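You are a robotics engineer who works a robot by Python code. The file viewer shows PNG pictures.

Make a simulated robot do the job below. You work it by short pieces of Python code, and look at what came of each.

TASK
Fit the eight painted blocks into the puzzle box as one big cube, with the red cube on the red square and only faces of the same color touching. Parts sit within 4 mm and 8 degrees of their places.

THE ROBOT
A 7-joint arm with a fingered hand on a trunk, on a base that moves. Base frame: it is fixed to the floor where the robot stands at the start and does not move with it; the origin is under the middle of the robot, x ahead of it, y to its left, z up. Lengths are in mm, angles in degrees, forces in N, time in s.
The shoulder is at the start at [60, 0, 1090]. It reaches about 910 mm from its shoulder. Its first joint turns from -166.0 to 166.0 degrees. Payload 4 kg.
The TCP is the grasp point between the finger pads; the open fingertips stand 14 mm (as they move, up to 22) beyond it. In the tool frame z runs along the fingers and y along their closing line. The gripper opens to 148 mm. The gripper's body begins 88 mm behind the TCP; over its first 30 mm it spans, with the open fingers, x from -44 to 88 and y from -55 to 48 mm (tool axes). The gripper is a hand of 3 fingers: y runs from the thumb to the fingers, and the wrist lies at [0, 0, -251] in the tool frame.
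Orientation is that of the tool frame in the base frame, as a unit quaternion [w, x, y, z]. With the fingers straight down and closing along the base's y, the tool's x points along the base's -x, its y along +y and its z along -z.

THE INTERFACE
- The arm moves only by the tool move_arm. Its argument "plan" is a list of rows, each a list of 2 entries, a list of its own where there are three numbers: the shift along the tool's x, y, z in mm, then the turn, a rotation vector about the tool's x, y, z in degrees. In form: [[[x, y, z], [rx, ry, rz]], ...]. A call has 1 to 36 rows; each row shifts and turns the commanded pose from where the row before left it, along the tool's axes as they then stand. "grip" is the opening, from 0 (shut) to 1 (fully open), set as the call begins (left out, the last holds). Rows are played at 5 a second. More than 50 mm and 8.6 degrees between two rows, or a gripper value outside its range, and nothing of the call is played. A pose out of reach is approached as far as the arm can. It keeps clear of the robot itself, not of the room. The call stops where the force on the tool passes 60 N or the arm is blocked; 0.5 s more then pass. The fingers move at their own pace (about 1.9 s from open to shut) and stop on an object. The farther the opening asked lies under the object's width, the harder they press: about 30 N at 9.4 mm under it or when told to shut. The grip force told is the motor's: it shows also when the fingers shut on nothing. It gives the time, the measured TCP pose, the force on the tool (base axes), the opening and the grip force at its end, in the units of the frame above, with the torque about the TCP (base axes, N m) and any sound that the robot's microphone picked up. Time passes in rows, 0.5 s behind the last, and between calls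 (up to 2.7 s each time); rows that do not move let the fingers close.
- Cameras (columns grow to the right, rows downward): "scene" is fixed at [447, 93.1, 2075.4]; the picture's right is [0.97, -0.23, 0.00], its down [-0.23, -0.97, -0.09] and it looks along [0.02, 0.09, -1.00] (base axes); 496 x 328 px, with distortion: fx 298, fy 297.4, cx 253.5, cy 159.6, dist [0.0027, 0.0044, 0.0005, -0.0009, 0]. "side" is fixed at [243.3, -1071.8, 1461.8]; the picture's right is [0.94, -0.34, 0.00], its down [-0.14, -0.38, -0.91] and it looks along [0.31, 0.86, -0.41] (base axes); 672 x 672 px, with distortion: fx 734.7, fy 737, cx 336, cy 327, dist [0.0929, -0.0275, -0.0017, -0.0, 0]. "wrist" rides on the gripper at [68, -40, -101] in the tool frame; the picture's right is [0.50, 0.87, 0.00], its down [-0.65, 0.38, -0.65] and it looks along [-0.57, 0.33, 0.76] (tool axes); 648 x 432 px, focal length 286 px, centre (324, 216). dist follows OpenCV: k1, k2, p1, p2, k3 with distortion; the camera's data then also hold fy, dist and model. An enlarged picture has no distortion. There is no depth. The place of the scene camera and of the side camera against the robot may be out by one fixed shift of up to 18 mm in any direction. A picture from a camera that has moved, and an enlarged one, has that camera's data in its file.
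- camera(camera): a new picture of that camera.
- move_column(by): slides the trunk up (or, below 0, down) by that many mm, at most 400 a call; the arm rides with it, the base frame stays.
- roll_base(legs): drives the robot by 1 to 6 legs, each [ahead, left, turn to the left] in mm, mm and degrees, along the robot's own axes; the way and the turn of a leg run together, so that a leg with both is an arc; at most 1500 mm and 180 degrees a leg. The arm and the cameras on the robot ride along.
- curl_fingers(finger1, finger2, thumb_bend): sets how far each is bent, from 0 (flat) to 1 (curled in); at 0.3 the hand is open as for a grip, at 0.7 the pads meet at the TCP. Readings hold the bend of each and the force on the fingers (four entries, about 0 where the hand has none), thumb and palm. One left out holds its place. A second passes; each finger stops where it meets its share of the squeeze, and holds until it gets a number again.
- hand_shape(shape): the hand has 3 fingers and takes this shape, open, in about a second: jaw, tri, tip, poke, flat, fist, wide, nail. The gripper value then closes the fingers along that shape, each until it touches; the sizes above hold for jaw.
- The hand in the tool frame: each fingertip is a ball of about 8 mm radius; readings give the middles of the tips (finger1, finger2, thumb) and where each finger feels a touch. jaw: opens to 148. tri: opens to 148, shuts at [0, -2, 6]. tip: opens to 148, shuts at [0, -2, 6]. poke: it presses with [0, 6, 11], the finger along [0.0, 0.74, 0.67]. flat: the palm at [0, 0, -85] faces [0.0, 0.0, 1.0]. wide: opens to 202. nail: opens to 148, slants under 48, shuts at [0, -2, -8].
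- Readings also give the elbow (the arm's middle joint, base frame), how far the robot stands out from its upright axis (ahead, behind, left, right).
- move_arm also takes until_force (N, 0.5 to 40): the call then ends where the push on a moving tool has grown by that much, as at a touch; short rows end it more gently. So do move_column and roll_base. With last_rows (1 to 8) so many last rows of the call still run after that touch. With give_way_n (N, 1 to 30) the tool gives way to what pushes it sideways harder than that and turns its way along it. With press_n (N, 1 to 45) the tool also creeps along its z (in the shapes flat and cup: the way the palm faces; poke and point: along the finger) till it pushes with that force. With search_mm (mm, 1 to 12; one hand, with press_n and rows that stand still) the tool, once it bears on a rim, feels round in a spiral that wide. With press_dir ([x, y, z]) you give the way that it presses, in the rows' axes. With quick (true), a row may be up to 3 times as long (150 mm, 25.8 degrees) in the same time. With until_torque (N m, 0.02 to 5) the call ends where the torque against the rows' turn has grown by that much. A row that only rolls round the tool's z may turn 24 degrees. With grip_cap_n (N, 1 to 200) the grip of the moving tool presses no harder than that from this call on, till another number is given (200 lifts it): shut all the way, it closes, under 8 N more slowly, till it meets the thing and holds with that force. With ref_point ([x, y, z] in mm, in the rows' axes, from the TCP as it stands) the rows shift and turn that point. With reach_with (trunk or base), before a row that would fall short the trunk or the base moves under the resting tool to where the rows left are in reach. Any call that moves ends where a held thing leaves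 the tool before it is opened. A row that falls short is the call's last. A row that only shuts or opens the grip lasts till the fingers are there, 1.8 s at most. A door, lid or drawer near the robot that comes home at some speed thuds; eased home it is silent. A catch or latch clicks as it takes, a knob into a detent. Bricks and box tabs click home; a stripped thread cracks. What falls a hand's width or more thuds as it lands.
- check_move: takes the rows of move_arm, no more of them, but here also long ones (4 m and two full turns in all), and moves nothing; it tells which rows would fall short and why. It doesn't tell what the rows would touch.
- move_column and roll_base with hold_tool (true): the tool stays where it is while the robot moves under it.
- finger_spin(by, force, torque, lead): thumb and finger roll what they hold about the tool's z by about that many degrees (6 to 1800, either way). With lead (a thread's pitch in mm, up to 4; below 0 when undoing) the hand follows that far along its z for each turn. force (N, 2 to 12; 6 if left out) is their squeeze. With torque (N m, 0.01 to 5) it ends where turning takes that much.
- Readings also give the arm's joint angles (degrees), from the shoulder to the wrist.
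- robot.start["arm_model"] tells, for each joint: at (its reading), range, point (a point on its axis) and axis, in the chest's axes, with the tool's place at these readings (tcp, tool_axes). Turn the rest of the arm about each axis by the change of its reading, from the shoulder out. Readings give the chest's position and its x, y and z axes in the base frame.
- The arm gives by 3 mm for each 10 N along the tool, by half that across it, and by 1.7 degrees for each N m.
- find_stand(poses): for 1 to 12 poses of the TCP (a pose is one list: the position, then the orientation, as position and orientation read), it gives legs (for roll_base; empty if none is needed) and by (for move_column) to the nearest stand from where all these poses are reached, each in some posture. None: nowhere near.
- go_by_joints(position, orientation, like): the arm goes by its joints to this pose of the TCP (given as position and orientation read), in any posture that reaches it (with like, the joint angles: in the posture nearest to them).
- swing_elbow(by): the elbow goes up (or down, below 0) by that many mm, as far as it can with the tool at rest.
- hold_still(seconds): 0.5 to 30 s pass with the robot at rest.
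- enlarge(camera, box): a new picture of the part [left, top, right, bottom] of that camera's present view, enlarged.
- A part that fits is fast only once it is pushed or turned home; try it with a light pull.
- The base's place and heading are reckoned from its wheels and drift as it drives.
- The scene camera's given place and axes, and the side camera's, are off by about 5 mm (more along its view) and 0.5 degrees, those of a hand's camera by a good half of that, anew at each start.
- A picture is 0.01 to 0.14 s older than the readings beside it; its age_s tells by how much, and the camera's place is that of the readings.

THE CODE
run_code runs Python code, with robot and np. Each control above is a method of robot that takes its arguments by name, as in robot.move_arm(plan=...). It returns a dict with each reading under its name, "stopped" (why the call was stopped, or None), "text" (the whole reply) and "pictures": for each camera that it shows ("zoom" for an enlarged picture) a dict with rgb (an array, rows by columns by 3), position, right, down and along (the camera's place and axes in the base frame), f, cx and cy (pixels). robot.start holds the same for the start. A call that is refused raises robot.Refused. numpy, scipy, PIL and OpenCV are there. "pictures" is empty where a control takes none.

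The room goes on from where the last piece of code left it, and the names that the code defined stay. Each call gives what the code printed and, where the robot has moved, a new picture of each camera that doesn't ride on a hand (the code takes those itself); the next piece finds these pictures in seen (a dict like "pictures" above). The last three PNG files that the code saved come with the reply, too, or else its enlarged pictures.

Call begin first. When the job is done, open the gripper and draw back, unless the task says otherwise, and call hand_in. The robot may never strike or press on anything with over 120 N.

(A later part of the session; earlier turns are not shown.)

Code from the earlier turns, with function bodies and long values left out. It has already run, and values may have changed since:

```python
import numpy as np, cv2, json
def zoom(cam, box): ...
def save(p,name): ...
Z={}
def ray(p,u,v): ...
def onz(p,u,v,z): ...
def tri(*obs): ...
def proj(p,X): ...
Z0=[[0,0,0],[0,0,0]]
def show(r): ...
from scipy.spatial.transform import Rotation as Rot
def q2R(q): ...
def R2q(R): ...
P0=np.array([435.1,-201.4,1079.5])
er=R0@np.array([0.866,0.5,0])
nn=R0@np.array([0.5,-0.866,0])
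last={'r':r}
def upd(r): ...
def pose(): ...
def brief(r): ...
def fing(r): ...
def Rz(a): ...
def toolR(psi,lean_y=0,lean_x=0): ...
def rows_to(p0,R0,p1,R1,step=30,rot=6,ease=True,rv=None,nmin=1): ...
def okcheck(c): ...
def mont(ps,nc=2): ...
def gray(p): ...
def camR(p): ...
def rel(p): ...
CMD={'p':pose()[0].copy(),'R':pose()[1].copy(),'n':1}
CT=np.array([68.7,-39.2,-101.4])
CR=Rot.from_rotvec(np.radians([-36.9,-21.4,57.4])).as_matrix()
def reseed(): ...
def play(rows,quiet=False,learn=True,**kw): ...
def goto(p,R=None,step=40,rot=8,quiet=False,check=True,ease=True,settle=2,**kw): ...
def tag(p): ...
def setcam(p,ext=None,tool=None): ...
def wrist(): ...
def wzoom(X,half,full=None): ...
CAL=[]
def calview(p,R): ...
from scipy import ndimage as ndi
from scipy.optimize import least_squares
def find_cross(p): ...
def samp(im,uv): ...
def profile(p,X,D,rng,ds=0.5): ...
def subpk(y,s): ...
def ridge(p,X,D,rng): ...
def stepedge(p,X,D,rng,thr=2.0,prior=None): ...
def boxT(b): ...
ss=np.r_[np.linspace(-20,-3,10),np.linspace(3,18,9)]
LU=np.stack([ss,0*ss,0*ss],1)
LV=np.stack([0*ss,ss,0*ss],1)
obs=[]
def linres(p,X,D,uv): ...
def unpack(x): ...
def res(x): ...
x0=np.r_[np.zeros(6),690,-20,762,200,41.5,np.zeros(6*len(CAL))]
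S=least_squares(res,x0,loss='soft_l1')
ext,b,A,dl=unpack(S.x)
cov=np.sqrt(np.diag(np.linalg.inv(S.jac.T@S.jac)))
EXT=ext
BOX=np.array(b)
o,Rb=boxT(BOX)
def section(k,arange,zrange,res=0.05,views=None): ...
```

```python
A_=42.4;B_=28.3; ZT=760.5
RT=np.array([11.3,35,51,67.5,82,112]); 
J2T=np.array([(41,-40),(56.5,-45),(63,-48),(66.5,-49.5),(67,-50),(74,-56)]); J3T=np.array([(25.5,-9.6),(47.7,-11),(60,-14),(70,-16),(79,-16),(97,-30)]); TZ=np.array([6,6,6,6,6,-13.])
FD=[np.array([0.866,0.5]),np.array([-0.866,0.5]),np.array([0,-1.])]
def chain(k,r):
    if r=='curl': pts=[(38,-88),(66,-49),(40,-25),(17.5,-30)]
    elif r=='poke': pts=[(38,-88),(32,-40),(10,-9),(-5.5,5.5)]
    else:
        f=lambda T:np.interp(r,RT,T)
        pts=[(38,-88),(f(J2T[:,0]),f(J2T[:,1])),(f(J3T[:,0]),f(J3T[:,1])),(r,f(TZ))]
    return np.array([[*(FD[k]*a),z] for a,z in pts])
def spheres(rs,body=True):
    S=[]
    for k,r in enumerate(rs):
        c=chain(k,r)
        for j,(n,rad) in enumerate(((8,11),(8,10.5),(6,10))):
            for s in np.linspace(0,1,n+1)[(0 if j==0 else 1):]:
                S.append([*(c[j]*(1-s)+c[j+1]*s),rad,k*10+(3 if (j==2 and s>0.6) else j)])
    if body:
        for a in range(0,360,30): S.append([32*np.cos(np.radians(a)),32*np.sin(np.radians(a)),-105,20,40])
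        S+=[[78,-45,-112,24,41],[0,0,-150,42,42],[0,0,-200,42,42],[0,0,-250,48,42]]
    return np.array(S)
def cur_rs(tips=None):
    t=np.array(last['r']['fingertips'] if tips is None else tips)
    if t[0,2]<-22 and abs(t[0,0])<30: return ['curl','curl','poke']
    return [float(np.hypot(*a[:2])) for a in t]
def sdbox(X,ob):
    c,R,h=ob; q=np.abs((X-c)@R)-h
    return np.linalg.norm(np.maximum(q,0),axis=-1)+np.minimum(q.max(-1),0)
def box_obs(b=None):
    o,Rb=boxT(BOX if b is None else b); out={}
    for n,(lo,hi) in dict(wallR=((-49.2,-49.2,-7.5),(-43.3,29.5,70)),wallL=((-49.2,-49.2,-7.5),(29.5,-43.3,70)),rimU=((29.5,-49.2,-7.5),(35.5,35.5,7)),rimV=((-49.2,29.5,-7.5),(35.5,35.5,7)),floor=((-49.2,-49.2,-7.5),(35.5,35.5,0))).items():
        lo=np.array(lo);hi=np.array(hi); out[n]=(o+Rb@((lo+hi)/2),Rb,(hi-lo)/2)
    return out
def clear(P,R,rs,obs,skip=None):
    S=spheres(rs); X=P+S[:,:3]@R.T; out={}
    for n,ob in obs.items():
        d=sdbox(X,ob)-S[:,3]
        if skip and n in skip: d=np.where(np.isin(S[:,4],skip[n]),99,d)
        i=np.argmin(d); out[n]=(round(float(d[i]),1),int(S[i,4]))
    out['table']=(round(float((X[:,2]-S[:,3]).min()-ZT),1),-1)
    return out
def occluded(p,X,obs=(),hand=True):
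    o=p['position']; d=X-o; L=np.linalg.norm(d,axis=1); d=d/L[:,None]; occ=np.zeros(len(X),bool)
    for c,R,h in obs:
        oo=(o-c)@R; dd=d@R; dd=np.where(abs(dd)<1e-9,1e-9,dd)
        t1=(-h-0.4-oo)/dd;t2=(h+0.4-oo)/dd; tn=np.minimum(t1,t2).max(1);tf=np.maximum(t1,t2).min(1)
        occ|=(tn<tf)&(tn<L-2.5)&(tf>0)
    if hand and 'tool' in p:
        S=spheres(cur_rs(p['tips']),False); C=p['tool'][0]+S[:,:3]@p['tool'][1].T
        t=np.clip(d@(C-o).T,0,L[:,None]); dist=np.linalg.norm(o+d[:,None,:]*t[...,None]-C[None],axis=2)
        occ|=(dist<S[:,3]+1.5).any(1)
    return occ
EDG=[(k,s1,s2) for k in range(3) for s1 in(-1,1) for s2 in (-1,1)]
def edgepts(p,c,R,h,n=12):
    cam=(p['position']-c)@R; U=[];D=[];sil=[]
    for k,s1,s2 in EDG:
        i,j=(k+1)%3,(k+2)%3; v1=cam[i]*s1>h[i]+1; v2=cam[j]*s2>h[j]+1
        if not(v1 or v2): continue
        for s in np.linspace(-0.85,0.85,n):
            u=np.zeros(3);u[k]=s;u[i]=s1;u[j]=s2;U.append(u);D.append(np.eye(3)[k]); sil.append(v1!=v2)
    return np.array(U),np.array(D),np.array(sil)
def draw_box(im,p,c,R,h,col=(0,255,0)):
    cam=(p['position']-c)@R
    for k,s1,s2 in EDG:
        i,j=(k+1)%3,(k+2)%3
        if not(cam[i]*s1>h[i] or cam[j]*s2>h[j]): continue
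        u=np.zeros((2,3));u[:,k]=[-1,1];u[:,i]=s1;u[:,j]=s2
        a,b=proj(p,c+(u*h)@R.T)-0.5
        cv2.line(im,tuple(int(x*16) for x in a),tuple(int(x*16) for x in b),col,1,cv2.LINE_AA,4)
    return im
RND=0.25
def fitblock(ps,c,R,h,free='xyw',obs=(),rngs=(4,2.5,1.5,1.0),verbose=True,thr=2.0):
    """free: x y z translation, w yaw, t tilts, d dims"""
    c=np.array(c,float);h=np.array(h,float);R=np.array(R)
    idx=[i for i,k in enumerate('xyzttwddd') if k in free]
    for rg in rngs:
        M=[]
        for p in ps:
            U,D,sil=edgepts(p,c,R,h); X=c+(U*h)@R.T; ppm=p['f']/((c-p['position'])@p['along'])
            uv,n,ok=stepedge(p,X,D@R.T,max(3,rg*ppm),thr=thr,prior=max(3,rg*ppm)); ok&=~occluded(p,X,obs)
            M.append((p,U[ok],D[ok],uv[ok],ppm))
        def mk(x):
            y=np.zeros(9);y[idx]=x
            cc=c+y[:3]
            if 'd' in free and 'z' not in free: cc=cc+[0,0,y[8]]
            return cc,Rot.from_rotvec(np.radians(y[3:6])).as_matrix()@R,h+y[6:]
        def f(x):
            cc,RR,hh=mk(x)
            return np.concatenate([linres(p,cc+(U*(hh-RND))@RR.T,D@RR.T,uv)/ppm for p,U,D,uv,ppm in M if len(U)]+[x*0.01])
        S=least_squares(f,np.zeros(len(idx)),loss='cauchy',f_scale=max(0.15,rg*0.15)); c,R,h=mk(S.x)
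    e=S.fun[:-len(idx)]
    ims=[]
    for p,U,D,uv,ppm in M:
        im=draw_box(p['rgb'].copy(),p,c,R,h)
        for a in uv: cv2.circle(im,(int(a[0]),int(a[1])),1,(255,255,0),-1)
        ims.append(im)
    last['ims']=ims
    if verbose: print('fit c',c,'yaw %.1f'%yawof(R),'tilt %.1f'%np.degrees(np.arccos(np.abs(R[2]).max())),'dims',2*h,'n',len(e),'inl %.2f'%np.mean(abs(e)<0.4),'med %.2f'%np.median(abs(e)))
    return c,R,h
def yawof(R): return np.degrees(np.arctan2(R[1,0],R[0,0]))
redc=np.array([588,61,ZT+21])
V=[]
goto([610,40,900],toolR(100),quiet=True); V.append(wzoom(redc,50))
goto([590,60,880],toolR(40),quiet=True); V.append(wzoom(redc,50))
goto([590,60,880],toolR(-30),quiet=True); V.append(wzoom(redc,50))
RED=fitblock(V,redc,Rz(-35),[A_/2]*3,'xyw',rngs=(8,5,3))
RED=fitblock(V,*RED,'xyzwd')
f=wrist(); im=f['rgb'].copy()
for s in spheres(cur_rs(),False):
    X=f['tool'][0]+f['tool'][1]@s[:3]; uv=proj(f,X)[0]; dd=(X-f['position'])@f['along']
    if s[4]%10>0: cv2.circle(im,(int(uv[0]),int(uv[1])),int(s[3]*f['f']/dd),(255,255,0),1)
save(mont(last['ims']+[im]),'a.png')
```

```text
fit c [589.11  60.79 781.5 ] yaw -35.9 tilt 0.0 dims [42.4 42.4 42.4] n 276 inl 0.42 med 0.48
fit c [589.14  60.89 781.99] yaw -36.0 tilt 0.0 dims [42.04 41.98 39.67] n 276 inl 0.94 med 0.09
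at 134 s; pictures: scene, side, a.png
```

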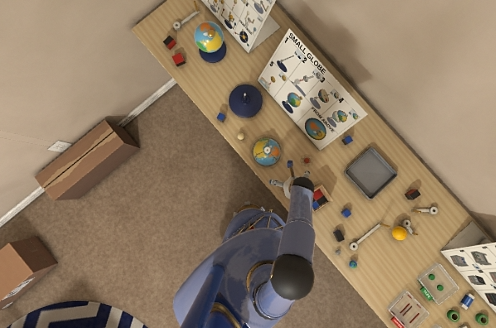

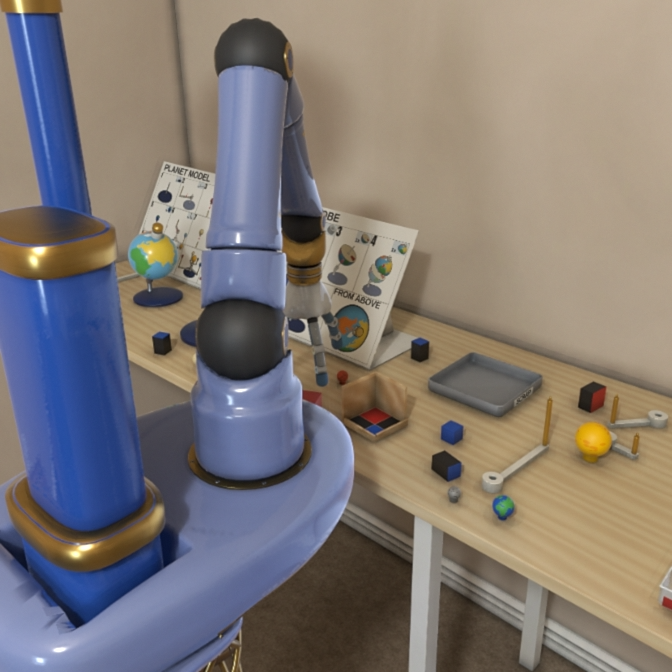

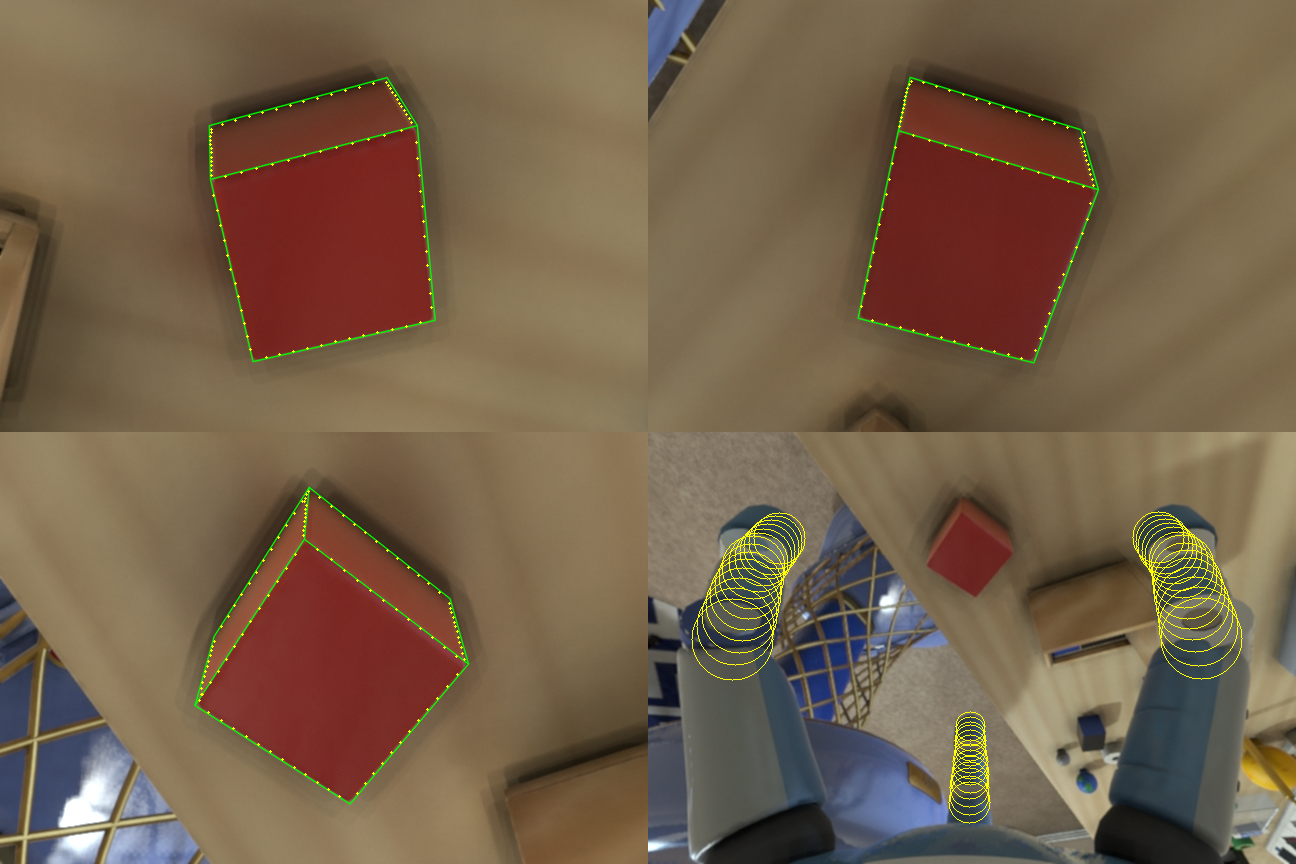

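```python
A_=42.2;B_=28.2;ZT=760.0
p=Z['h']
for uv in [(160,421),(141,488)]:
    o_,d=ray(p,*uv); t=((P0+nn*10-o_)@nn)/(d@nn); X=o_+d*t-P0; print(X@er-5.3,-X[2]-7.8)
J2T[4]=(68.5,-50.5); J3T[4]=(79.5,-17)
RHO=8.0
def bend_f(r): return float(np.interp(r,[8,11.3,15,22,29.5,35,37,51.4,52.3,67.9,82],[0.70,0.68,0.66,0.62,0.58,0.55,0.54,0.47,0.46,0.38,0.30]))
def bend_t(r): return float(np.interp(r,[8,15.5,22.5,29.6,37.2,45,50.1,52.5,67.1,82.5],[0.70,0.655,0.62,0.58,0.54,0.50,0.47,0.46,0.37,0.30]))
def grasp(c,psi,w,zf,ly=0,lx=0,off=0,rf=11.3):
    """c block centre, psi outward normal of the two-finger face, zf world height of the finger tips' middle, off shift along tool x"""
    R=toolR(psi,ly,lx); R0_=toolR(psi)
    F=np.array([c[0],c[1],zf])+R0_[:,1]*(w/2+RHO)+R0_[:,0]*off
    P=F-R@np.array([0,rf/2,6]); rt=(w+2*RHO)/np.cos(np.radians(ly))-rf/2
    return P,R,rt
RED=fitblock(V,[589.1,60.9,ZT+A_/2],RED[1],[A_/2]*3,'xyw')
for psi in (-36,54,-126,144):
    P,R,rt=grasp(RED[0],psi,A_,ZT+22,14)
    print(psi,P,rt,'thumb z',(P+R@[0,-rt,6])[2]-ZT,clear(P+toolR(psi)[:,1]*4,R,[11.3,11.3,rt+12],box_obs()))
def B2W(u,v,z=0,b=None):
    o,Rb=boxT(BOX if b is None else b); return o+Rb@np.array([u,v,z],float)
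def W2B(X,b=None):
    o,Rb=boxT(BOX if b is None else b); return (np.array(X)-o)@Rb
for u,v in [(-20,6),(-20,2),(-18,6)]:
    P,R,rt=grasp(B2W(u,v),BOX[3]+90,A_,BOX[2]+22,14)
    print(u,v,clear(P,R,[11.3,11.3,rt],box_obs()))
```

```text
64.03960212869698 -48.528606548605055
75.15740490537648 -17.17113122337314
fit c [589.08  60.88 781.1 ] yaw -35.9 tilt 0.0 dims [42.2 42.2 42.2] n 273 inl 0.86 med 0.21
-36 [609.36  46.14 789.19] 54.33171322816407 thumb z 36.51088976547305 {'wallR': (41.4, 0), 'wallL': (17.5, 0), 'rimU': (22.7, 12), 'rimV': (79.7, 10), 'floor': (26.2, 12), 'table': (12.0, -1)}
54 [603.82  81.16 789.19] 54.33171322816407 thumb z 36.51088976547305 {'wallR': (64.0, 10), 'wallL': (53.3, 10), 'rimU': (61.3, 12), 'rimV': (126.9, 23), 'floor': (62.2, 11), 'table': (12.0, -1)}
-126 [574.35  40.6  789.19] 54.33171322816407 thumb z 36.51088976547305 {'wallR': (79.2, 41), 'wallL': (46.7, 41), 'rimU': (49.8, 1), 'rimV': (98.5, 0), 'floor': (52.5, 1), 'table': (12.0, -1)}
144 [568.8   75.61 789.19] 54.33171322816407 thumb z 36.51088976547305 {'wallR': (82.8, 23), 'wallL': (24.6, 23), 'rimU': (30.5, 23), 'rimV': (103.0, 23), 'floor': (35.0, 23), 'table': (12.0, -1)}
-20 6 {'wallR': (3.1, 3), 'wallL': (7.2, 21), 'rimU': (30.1, 12), 'rimV': (5.0, 3), 'floor': (12.0, 3), 'table': (20.3, -1)}
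-20 2 {'wallR': (0.1, 2), 'wallL': (3.2, 21), 'rimU': (29.5, 11), 'rimV': (5.0, 3), 'floor': (12.0, 3), 'table': (20.3, -1)}
-18 6 {'wallR': (4.4, 2), 'wallL': (7.2, 21), 'rimU': (28.6, 12), 'rimV': (5.0, 3), 'floor': (12.0, 3), 'table': (20.3, -1)}
at 134 s; pictures: none, as the robot has not moved
```

```python
def curl(f1=None,f2=None,t=None,quiet=False):
    kw={k:float(v) for k,v in dict(finger1=f1,finger2=f2,thumb_bend=t).items() if v is not None}
    r=upd(robot.curl_fingers(**kw))
    if r['stopped']: print('STOPPED',r['stopped'])
    if not quiet: fing(r)
    return r
def still(s=0.5,quiet=False):
    r=upd(robot.hold_still(seconds=s))
    if not quiet: brief(r); fing(r)
    return r
def shape(s): return upd(robot.hand_shape(shape=s))
UP=np.array([0,0,1.])
psi=-35.9
P,R,rt=grasp(RED[0],psi,A_,ZT+22,14); yh=toolR(psi)[:,1]
play([Z0],grip_cap_n=8,quiet=True)
curl(0.68,0.68,bend_t(rt+12)); still(1)
goto(P+yh*4+UP*55,R)
v1=wzoom(RED[0],50)
RED2=fitblock([v1],*RED,'xyw'); i1=last['ims'][0]
P,R,rt=grasp(RED2[0],yawof(RED2[1]),A_,ZT+22,14)
goto(P+yh*4,R,step=15)
fing(last['r'])
v2=wzoom(RED[0],55); RED3=fitblock([v2],*RED2,'xyw')
save(mont([i1,last['ims'][0],wrist(),zoom('scene',[250,150,340,210])]),'a.png')
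```

```text
fingers gap 112.1 gf 0.1 bend [0.41, 0.4, 0.32] ff [0.0, 0.0, 0.0, 0.0, 0.0, 0.0] tips [[52.7, 30.1, 11.1], [-53.2, 30.9, 10.8], [-0.1, -84.2, 4.0]] {}
t 136.3 pos [589.1, 61.1, 879.8] psi -29.7 tilt 0.3 F [-0.31, -0.09, 0.12] stop None j [-40.0, 22.4, -6.6, 126.2, 4.7, 31.6, 86.4]
   fingers gap 82.1 gf 0.1 bend [0.52, 0.52, 0.39] ff [0.0, 0.0, 0.0, 0.0, 0.1, 0.1] tips [[33.8, 19.7, 11.3], [-33.3, 19.0, 11.7], [0.1, -71.2, 5.6]] {}
t 137.8 pos [613.4, 43.0, 843.1] psi -35.9 tilt 14.1 F [-0.02, 0.28, -0.26] stop None j [-14.8, 29.1, 5.8, 126.7, 24.1, 28.2, 60.7]
   dev [ 0.77 -0.83 -1.09] [ 0.17  0.04 -0.05]
fit c [589.72  61.65 781.1 ] yaw -36.1 tilt 0.0 dims [42.2 42.2 42.2] n 84 inl 0.77 med 0.12
t 139.5 pos [611.6, 45.3, 788.5] psi -35.9 tilt 14.1 F [-0.25, -0.11, 0.03] stop None j [-12.7, 38.4, 8.3, 125.6, 26.4, 20.1, 56.8]
   dev [-1.62  0.76 -0.69] [0.17 0.04 0.13]
   fingers gap 65.1 gf 0.0 bend [0.68, 0.68, 0.38] ff [0.0, 0.1, 0.0, 0.1, 0.0, 0.0] tips [[10.6, 5.6, 6.2], [-10.1, 5.7, 7.0], [-0.1, -73.5, 6.0]] {}
fit c [590.09  61.73 781.1 ] yaw -35.9 tilt 0.0 dims [42.2 42.2 42.2] n 81 inl 0.93 med 0.08
at 140 s; pictures: scene, side, a.png
```

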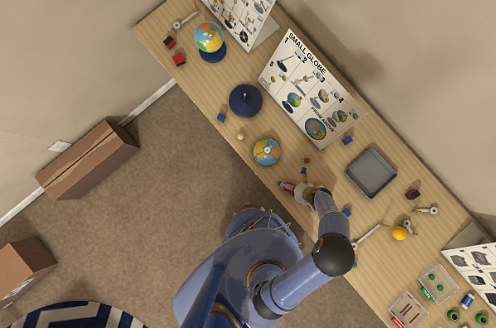

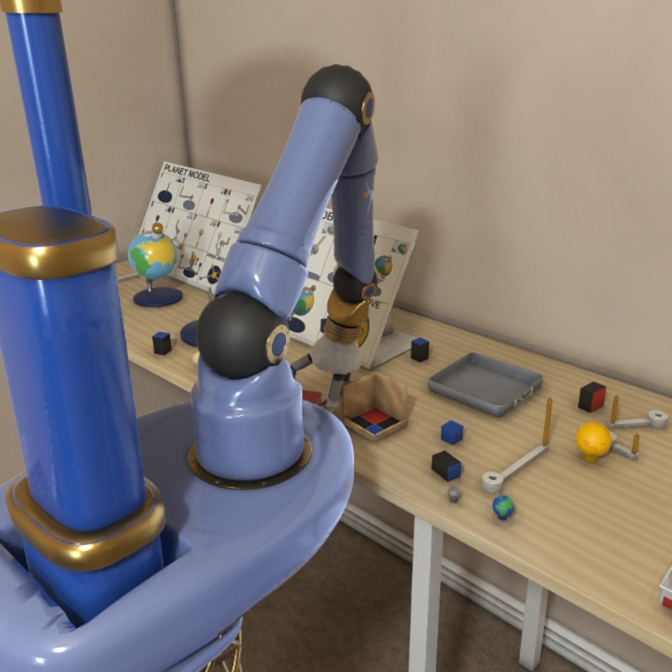

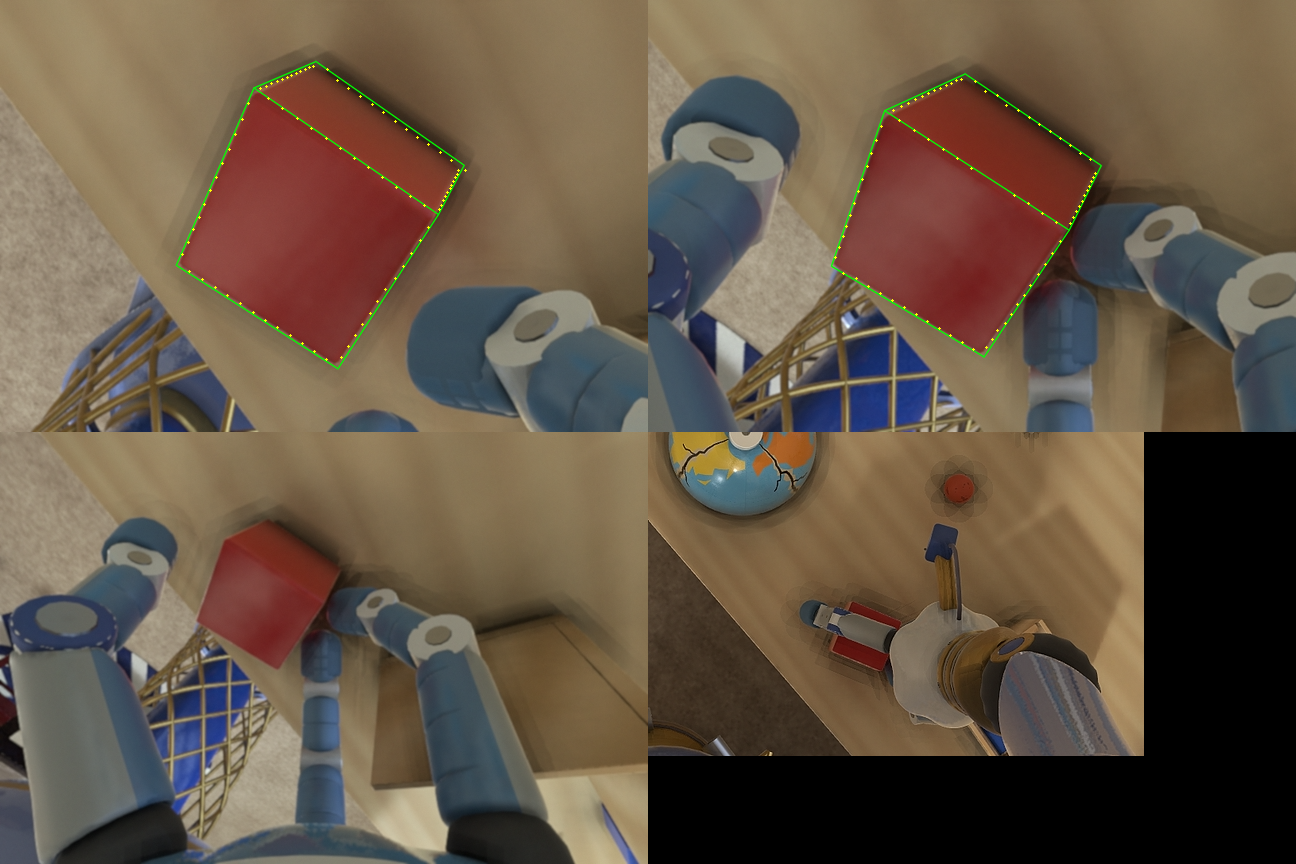

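```python
still(1)
P,R,rt=grasp(RED3[0],yawof(RED3[1]),A_,ZT+22,14); yh=toolR(yawof(RED3[1]))[:,1]
goto(P+yh*0.5,R,step=3)
fing(last['r'])
v=wzoom(RED[0],55); RED4=fitblock([v],*RED3,'xyw'); i1=last['ims'][0]
r=curl(t=0.55); print(r['text'])
for i in range(3): still(1)
v=wzoom(RED[0],55); RED5=fitblock([v],*RED4,'xyw'); i2=last['ims'][0]
save(mont([i1,i2]),'a.png'); print(last['r']['text'])
```

```text
t 140.5 pos [611.6, 45.3, 788.6] psi -35.9 tilt 14.1 F [-0.14, -0.15, 0.02] stop None j [-12.7, 38.4, 8.3, 125.6, 26.4, 20.1, 56.8]
   fingers gap 65.1 gf 0.0 bend [0.68, 0.68, 0.38] ff [0.0, 0.0, 0.0, 0.0, 0.1, 0.1] tips [[10.6, 5.6, 6.2], [-10.1, 5.7, 7.0], [-0.1, -73.5, 6.0]] {}
t 141.4 pos [610.0, 47.5, 788.5] psi -35.9 tilt 14.0 F [-0.24, 0.34, -0.26] stop None j [-13.3, 38.4, 8.2, 125.5, 26.5, 20.2, 57.2]
   dev [-0.81  0.74 -0.69] [ 0.07 -0.01 -0.09]
   fingers gap 65.1 gf 0.1 bend [0.68, 0.68, 0.38] ff [0.1, 0.0, 0.1, 0.1, 0.0, 0.0] tips [[10.6, 5.6, 6.2], [-10.1, 5.7, 7.0], [-0.1, -73.5, 6.0]] {}
fit c [589.53  60.89 781.1 ] yaw -35.6 tilt 0.0 dims [42.2 42.2 42.2] n 80 inl 0.81 med 0.16
   fingers gap 40.3 gf 4.8 bend [0.67, 0.67, 0.53] ff [2.1, 2.2, 0.0, 0.0, 5.3, 0.0] tips [[10.1, 7.5, 5.6], [-10.3, 7.6, 5.9], [-0.4, -46.2, 7.6]] {'touch': [[9.9, 1.8, 6.7], [-10.2, 0.9, 7.6], [0.0, -42.7, 2.1]]}
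clock: 142.7
position: [609.6, 47.8, 789.2]
orientation: [-0.11, 0.884, 0.451, -0.055]
force: [-1.2, 0.3, 1.9]
mean force: [-0.06, 0.1, 0.52]
torque: [-0.04, 0.04, 0.02]
finger_gap: 40.3
grip_force: 4.8
shape: fingers
bend: [0.67, 0.67, 0.53]
finger forces: [2.1, 2.2, 0.0, 0.0, 5.3, 0.0]
fingertips: [[10.1, 7.5, 5.6], [-10.3, 7.6, 5.9], [-0.4, -46.2, 7.6]]
touch: [[9.9, 1.8, 6.7], [-10.2, 0.9, 7.6], [0.0, -42.7, 2.1]]
joint angles: [-13.3, 38.3, 8.2, 125.5, 26.5, 20.3, 57.2]
elbow: [593.4, -94.7, 1330.0]
trunk travel left (down, up): [-525.0, 65.0]
robot x, y, heading: [361.5, -280.4, 26.4]
stands out: [453.0, 340.0, 342.0, 309.0]
chest position: [360.1, -280.8, 1089.3]
chest axes: [[0.8932, 0.4496, 0.0001], [-0.4496, 0.8932, -0.0001], [-0.0001, 0.0001, 1.0]]
t 143.7 pos [609.9, 47.5, 789.3] psi -35.9 tilt 14.1 F [-0.27, -0.21, 2.66] stop None j [-13.3, 38.3, 8.2, 125.5, 26.4, 20.3, 57.2]
   fingers gap 39.1 gf 8.4 bend [0.67, 0.67, 0.52] ff [4.3, 4.3, 0.0, 0.1, 8.8, 0.1] tips [[10.9, 7.4, 5.8], [-9.8, 7.3, 7.2], [-0.4, -46.2, 7.6]] {'touch': [[8.9, 1.7, 8.3], [-10.3, 0.6, 8.4], [-0.3, -40.8, 4.9]]}
t 144.7 pos [609.9, 47.6, 789.3] psi -35.9 tilt 14.1 F [-0.45, -0.19, 2.29] stop None j [-13.3, 38.3, 8.2, 125.5, 26.4, 20.3, 57.2]
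   fingers gap 39.1 gf 8.8 bend [0.67, 0.67, 0.52] ff [4.4, 4.1, 0.0, 0.1, 8.9, 0.1] tips [[10.9, 7.4, 5.8], [-9.8, 7.3, 7.2], [-0.4, -46.2, 7.6]] {'touch': [[10.1, 2.2, 8.3], [-10.4, 1.7, 8.0], [0.1, -41.4, 4.0]]}
t 145.7 pos [609.9, 47.6, 789.3] psi -35.9 tilt 14.1 F [0.0, -0.15, 2.62] stop None j [-13.3, 38.3, 8.2, 125.5, 26.4, 20.3, 57.3]
   fingers gap 39.1 gf 8.9 bend [0.67, 0.67, 0.52] ff [4.4, 4.2, 0.0, 0.0, 9.0, 0.1] tips [[10.9, 7.4, 5.8], [-9.8, 7.3, 7.2], [-0.4, -46.2, 7.6]] {'touch': [[10.0, 2.5, 8.7], [-9.9, 2.5, 8.5], [-1.1, -40.8, 4.5]]}
fit c [592.95  58.37 781.1 ] yaw -31.9 tilt 0.0 dims [42.2 42.2 42.2] n 59 inl 0.68 med 0.23
clock: 145.7
position: [609.9, 47.6, 789.3]
orientation: [-0.11, 0.884, 0.451, -0.055]
force: [-0.1, 0.4, 1.8]
mean force: [0.0, -0.15, 2.62]
torque: [0.02, -0.01, 0.02]
finger_gap: 39.1
grip_force: 8.9
shape: fingers
bend: [0.67, 0.67, 0.52]
finger forces: [4.4, 4.2, 0.0, 0.0, 9.0, 0.1]
fingertips: [[10.9, 7.4, 5.8], [-9.8, 7.3, 7.2], [-0.4, -46.2, 7.6]]
touch: [[10.0, 2.5, 8.7], [-9.9, 2.5, 8.5], [-1.1, -40.8, 4.5]]
joint angles: [-13.3, 38.3, 8.2, 125.5, 26.4, 20.3, 57.3]
elbow: [593.4, -94.7, 1330.0]
trunk travel left (down, up): [-525.0, 65.0]
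robot x, y, heading: [361.6, -280.4, 26.4]
stands out: [453.0, 340.0, 342.0, 309.0]
chest position: [360.2, -280.9, 1089.2]
chest axes: [[0.8933, 0.4495, 0.0], [-0.4495, 0.8933, -0.0001], [-0.0001, 0.0, 1.0]]
at 146 s; pictures: scene, side, a.png
```

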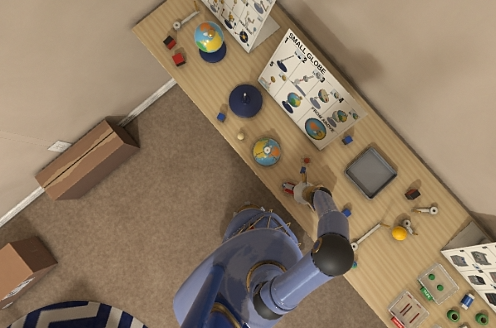

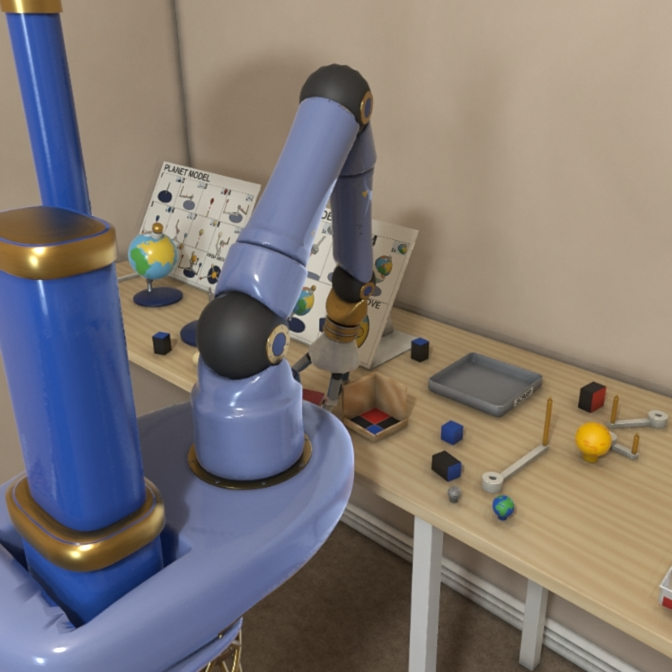

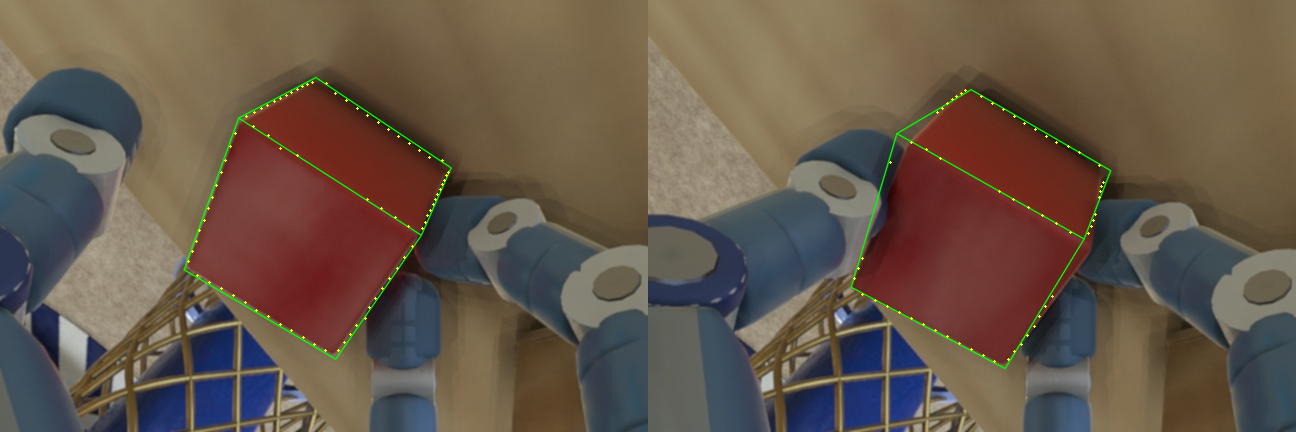

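```python
def intool(p,c,R):
    P,Rt=p['tool']; return Rt.T@(c-P),Rt.T@R
best=None
for a in (4,8,12):
    Rr=Rot.from_rotvec(np.radians(a)*toolR(-35.8)[:,0]).as_matrix()@RED4[1]
    B=fitblock([v],RED4[0]+toolR(-35.8)[:,1]*3+UP*a*0.3,Rr,RED4[2],'xyzwt')
    print(intool(v,*B[:2])[0],np.degrees(Rot.from_matrix(toolR(-35.8).T@B[1]@Rz(-35.8).T@toolR(-35.8)).as_rotvec()))
save(mont([last['ims'][0],v,zoom('side',[280,360,392,472])]),'a.png')
```

```text
fit c [592.53  58.62 781.5 ] yaw -36.0 tilt 6.2 dims [42.2 42.2 42.2] n 69 inl 0.94 med 0.09
[ -1.4  -19.03  12.7 ] [ 6.12 -0.92  0.2 ]
fit c [592.54  58.59 781.46] yaw -36.0 tilt 6.1 dims [42.2 42.2 42.2] n 69 inl 0.94 med 0.10
[ -1.42 -19.    12.73] [ 6.   -0.93  0.17]
fit c [592.22  58.21 781.18] yaw -36.0 tilt 6.5 dims [42.2 42.2 42.2] n 73 inl 0.95 med 0.13
[ -1.91 -18.96  13.02] [6.47 0.98 0.26]
at 146 s; pictures: a.png
```

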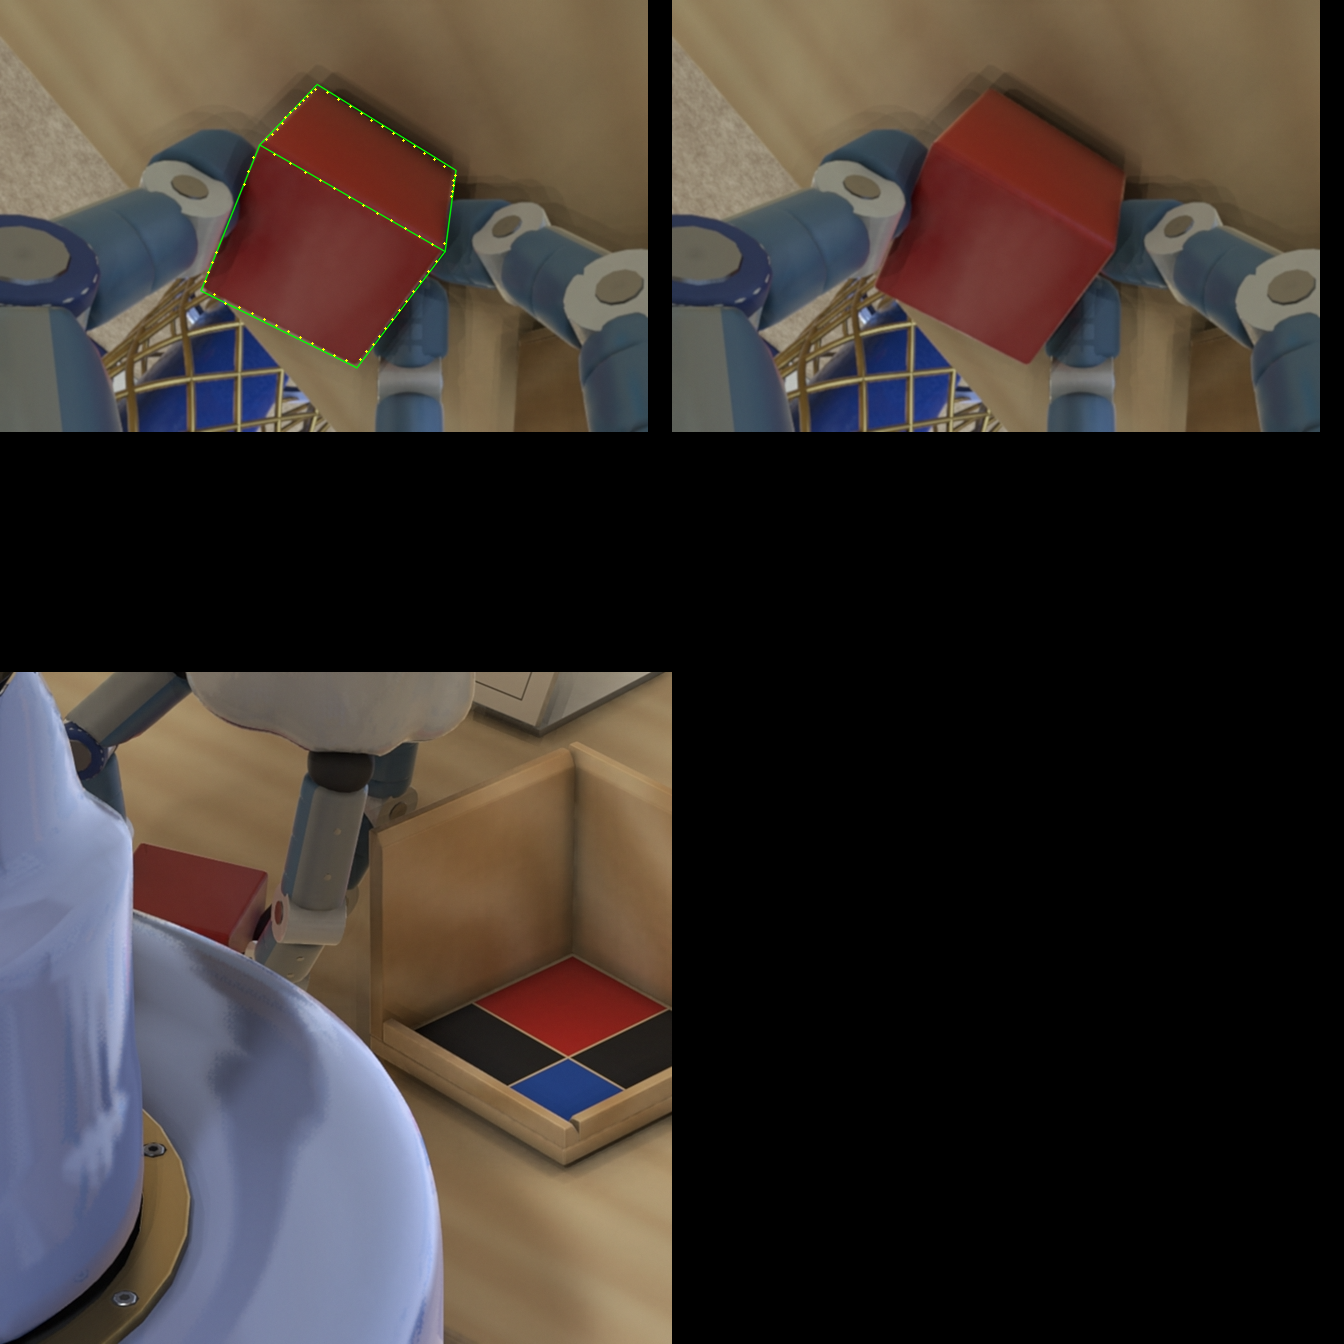

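```python
def fithand(H,free='xyzwt',half=48,rngs=(3,2,1.2,1.0),verbose=True,obs=()):
    """H=(c,R,h) in the tool frame"""
    c=CMD['p']+CMD['R']@H[0]; v=wzoom(c,half); P,R=v['tool']
    B=fitblock([v],P+R@H[0],R@H[1],H[2],free,rngs=rngs,verbose=verbose,obs=obs)
    c,Rr=intool(v,*B[:2]); last['v']=v
    if verbose: print('   in tool',c,'d',c-H[0],'drot',np.degrees(Rot.from_matrix(Rr@H[1].T).as_rotvec()))
    return c,Rr,B[2]
H=(*intool(v,*B[:2]),B[2])
H=fithand(H); i0=last['ims'][0]
goto(CMD['p']+UP*15,step=5); fing(last['r'])
H=fithand(H); i1=last['ims'][0]
goto(CMD['p']+UP*85,step=25); fing(last['r'])
H=fithand(H); i2=last['ims'][0]
still(5)
H=fithand(H); i3=last['ims'][0]
save(mont([i0,i1,i2,i3]),'a.png')
```

```text
fit c [592.45  58.45 782.06] yaw -35.6 tilt 5.9 dims [42.2 42.2 42.2] n 71 inl 0.89 med 0.07
   in tool [ -1.59 -19.13  12.15] d [ 0.32 -0.17 -0.87] drot [-0.61 -0.31 -0.37]
t 147.1 pos [610.4, 46.6, 804.1] psi -35.9 tilt 14.0 F [0.05, -0.11, -0.39] stop None j [-13.9, 35.8, 7.5, 126.0, 26.1, 22.2, 58.1]
   dev [-0.35 -0.22 -0.03] [ 0.06 -0.01 -0.08]
   fingers gap 38.8 gf 8.4 bend [0.67, 0.67, 0.53] ff [4.1, 3.9, 0.1, 0.1, 8.0, 0.0] tips [[10.9, 7.4, 5.8], [-9.8, 7.3, 7.2], [-0.4, -46.2, 7.6]] {'touch': [[10.0, 0.8, 7.0], [-10.5, 1.1, 6.9], [0.3, -41.1, 8.3]]}
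fit c [591.87  58.25 795.84] yaw -36.0 tilt 10.0 dims [42.2 42.2 42.2] n 71 inl 0.94 med 0.09
   in tool [ -1.7  -19.21  13.16] d [-0.12 -0.08  1.01] drot [3.98 1.15 0.31]
t 148.8 pos [611.5, 46.2, 890.6] psi -35.9 tilt 14.0 F [0.29, 0.03, -0.35] stop None j [-17.3, 22.0, 3.4, 126.0, 22.0, 35.7, 64.7]
   dev [ 0.78 -0.6   1.47] [ 0.06 -0.01 -0.08]
   fingers gap 38.8 gf 7.9 bend [0.67, 0.67, 0.53] ff [4.1, 3.9, 0.0, 0.0, 8.0, 0.0] tips [[10.9, 7.4, 5.8], [-9.8, 7.3, 7.2], [-0.4, -46.2, 7.6]] {'touch': [[10.4, 0.7, 6.1], [-9.1, 0.5, 7.0], [0.1, -40.9, 8.2]]}
fit c [592.42  57.91 882.03] yaw -36.2 tilt 9.9 dims [42.2 42.2 42.2] n 75 inl 0.91 med 0.06
   in tool [ -1.52 -19.2   13.1 ] d [ 0.19  0.01 -0.06] drot [ 0.14 -2.2   0.35]
t 153.8 pos [611.5, 46.2, 890.4] psi -35.9 tilt 14.0 F [-0.06, -0.08, -0.52] stop None j [-17.3, 22.0, 3.4, 126.0, 22.1, 35.7, 64.7]
   fingers gap 38.8 gf 7.7 bend [0.67, 0.67, 0.53] ff [4.1, 3.9, 0.0, 0.0, 8.0, 0.1] tips [[10.9, 7.4, 5.8], [-9.8, 7.3, 7.2], [-0.4, -46.2, 7.6]] {'touch': [[9.9, 1.6, 6.8], [-9.9, 0.9, 7.1], [0.0, -40.7, 7.4]]}
fit c [592.38  57.88 881.89] yaw -36.2 tilt 10.1 dims [42.2 42.2 42.2] n 75 inl 0.89 med 0.06
   in tool [ -1.55 -19.2   13.18] d [-0.03  0.01  0.08] drot [ 0.11  0.02 -0.  ]
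at 154 s; pictures: scene, side, a.png
```

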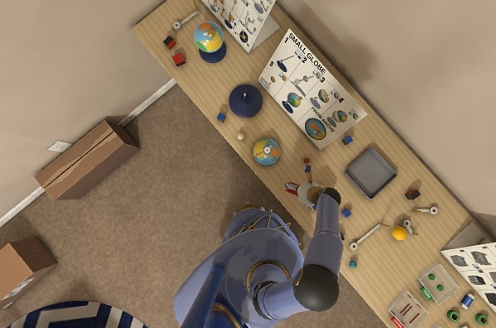

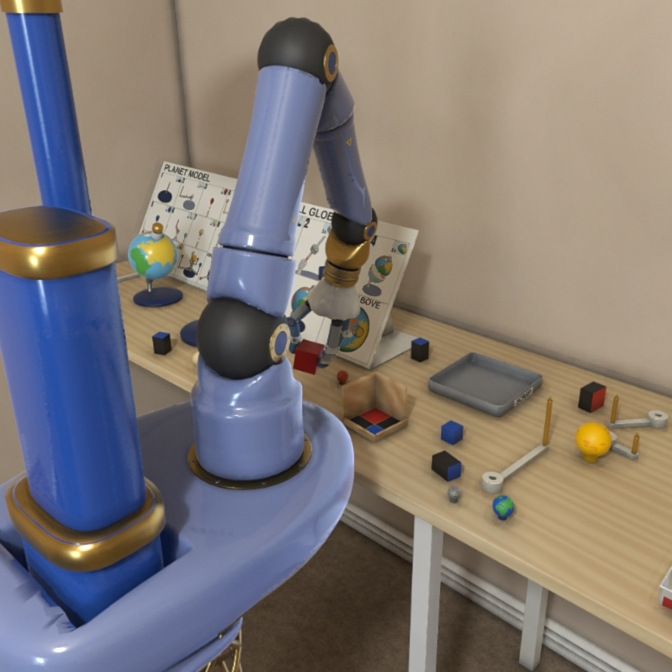

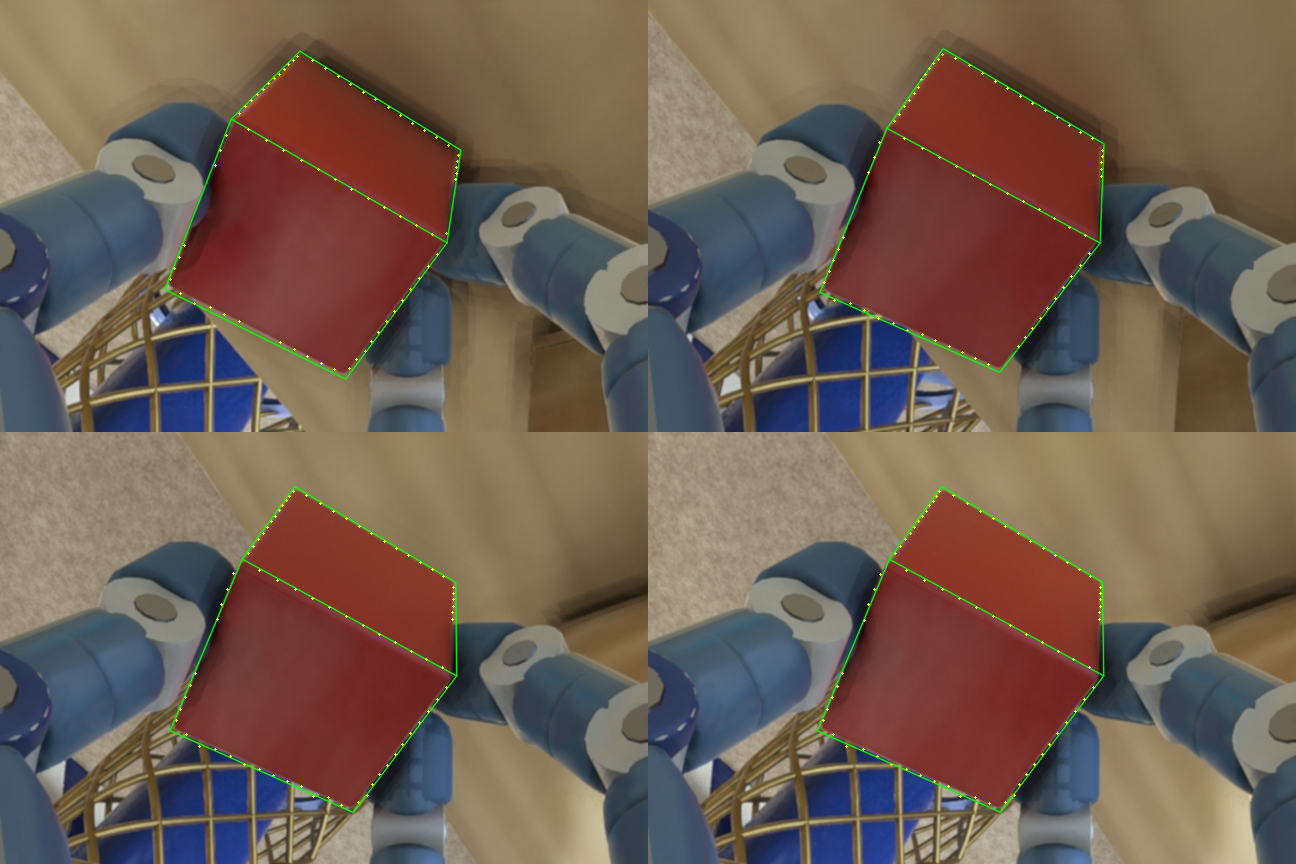

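```python
def pose_for(H,c,Rw):
    R=Rw@H[1].T; return np.array(c,float)-R@H[0],R
def held(H): return CMD['p']+CMD['R']@H[0],CMD['R']@H[1],H[2]
def meanF(n=4):
    r=play([Z0]*n,quiet=True); return np.array(r['mean force'])
def creep(d,n,fmax=1.0,F0=None,verbose=True):
    """n steps of world vector d, ending when the force against the motion has grown by fmax"""
    d=np.array(d,float); u=d/np.linalg.norm(d)
    if F0 is None: F0=meanF(8)
    for i in range(n):
        r=play([[[float(a) for a in CMD['R'].T@d],[0,0,0]]]+[Z0]*6,quiet=True,learn=False)
        F=np.array(r['mean force'])-F0
        if verbose: print('   step',i+1,'cmd',CMD['p'],'dF',F)
        if -F@u>fmax or r['stopped'] or np.linalg.norm(F)>3*fmax+1: return True
    return False
Rw=Rz(-36)
P,R=pose_for(H,[589,61,ZT+A_/2+6],Rw)
goto(P,R,step=25)
H=fithand(H)
hit=creep([0,0,-1],12,1.0); print(hit,'bottom z',held(H)[0][2]-A_/2)
fing(last['r'])
v=wzoom(held(H)[0],50); B0=fitblock([v],[*held(H)[0][:2],ZT+A_/2],Rw,H[2],'xyw'); i0=last['ims'][0]; print(intool(v,*B0[:2])[0])
curl(0.62,0.62); still(1.5)
v=wzoom(held(H)[0],50); B1=fitblock([v],*B0,'xyw'); i1=last['ims'][0];print(intool(v,*B1[:2])[0])
save(mont([i0,i1]),'a.png')
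```

```text
t 155.5 pos [608.2, 50.7, 800.5] psi -35.6 tilt 3.9 F [-0.15, -0.17, -0.16] stop None j [-30.4, 34.9, -2.6, 126.5, 16.6, 19.0, 74.9]
   dev [2.06 0.21 1.55] [-0.17  0.01  0.07]
fit c [590.33  61.44 787.69] yaw -35.3 tilt 0.6 dims [42.2 42.2 42.2] n 74 inl 0.96 med 0.08
   in tool [ -1.25 -19.27  13.29] d [ 0.3  -0.07  0.11] drot [-0.42  0.45 -0.61]
   step 1 cmd [606.31  50.51 798.07] dF [ 0.29 -0.18 -0.07]
   step 2 cmd [606.31  50.51 797.07] dF [0.19 0.11 0.16]
   step 3 cmd [606.31  50.51 796.07] dF [0.2  0.24 0.04]
   step 4 cmd [606.31  50.51 795.07] dF [-0.02 -0.15  0.12]
   step 5 cmd [606.31  50.51 794.07] dF [0.1  0.03 0.25]
   step 6 cmd [606.31  50.51 793.07] dF [ 0.03 -0.37  0.45]
   step 7 cmd [606.31  50.51 792.07] dF [0.06 0.06 0.49]
   step 8 cmd [606.31  50.51 791.07] dF [ 0.2  -0.38  2.58]
True bottom z 758.0169149627868
   fingers gap 38.8 gf 8.7 bend [0.67, 0.68, 0.53] ff [4.3, 4.3, 0.0, 0.1, 8.3, 0.0] tips [[10.9, 7.4, 5.8], [-9.8, 7.3, 7.2], [-0.6, -44.8, 8.2]] {'touch': [[9.7, 2.0, 6.6], [-10.3, 2.4, 6.3], [0.2, -41.3, 8.1]]}
fit c [590.34  62.16 781.1 ] yaw -35.7 tilt 0.0 dims [42.2 42.2 42.2] n 72 inl 0.86 med 0.10
[ -0.15 -19.35  11.89]
   fingers gap 44.9 gf 0.3 bend [0.63, 0.63, 0.52] ff [0.1, 0.0, 0.0, 0.0, 0.2, 0.0] tips [[17.5, 11.6, 6.4], [-18.3, 10.6, 6.1], [0.8, -45.8, 8.5]] {}
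t 172.0 pos [606.7, 50.8, 791.5] psi -35.6 tilt 4.0 F [-0.27, 0.16, -0.12] stop None j [-30.1, 36.3, -2.0, 126.4, 17.0, 17.7, 74.5]
   fingers gap 45.1 gf 0.0 bend [0.63, 0.63, 0.52] ff [0.1, 0.0, 0.0, 0.1, 0.1, 0.0] tips [[17.9, 11.7, 6.1], [-16.2, 11.9, 6.4], [0.8, -45.8, 8.5]] {}
fit c [591.65  60.98 781.1 ] yaw -35.8 tilt 0.0 dims [42.2 42.2 42.2] n 73 inl 0.89 med 0.07
[ -0.26 -17.49  11.23]
at 172 s; pictures: scene, side, a.png
```

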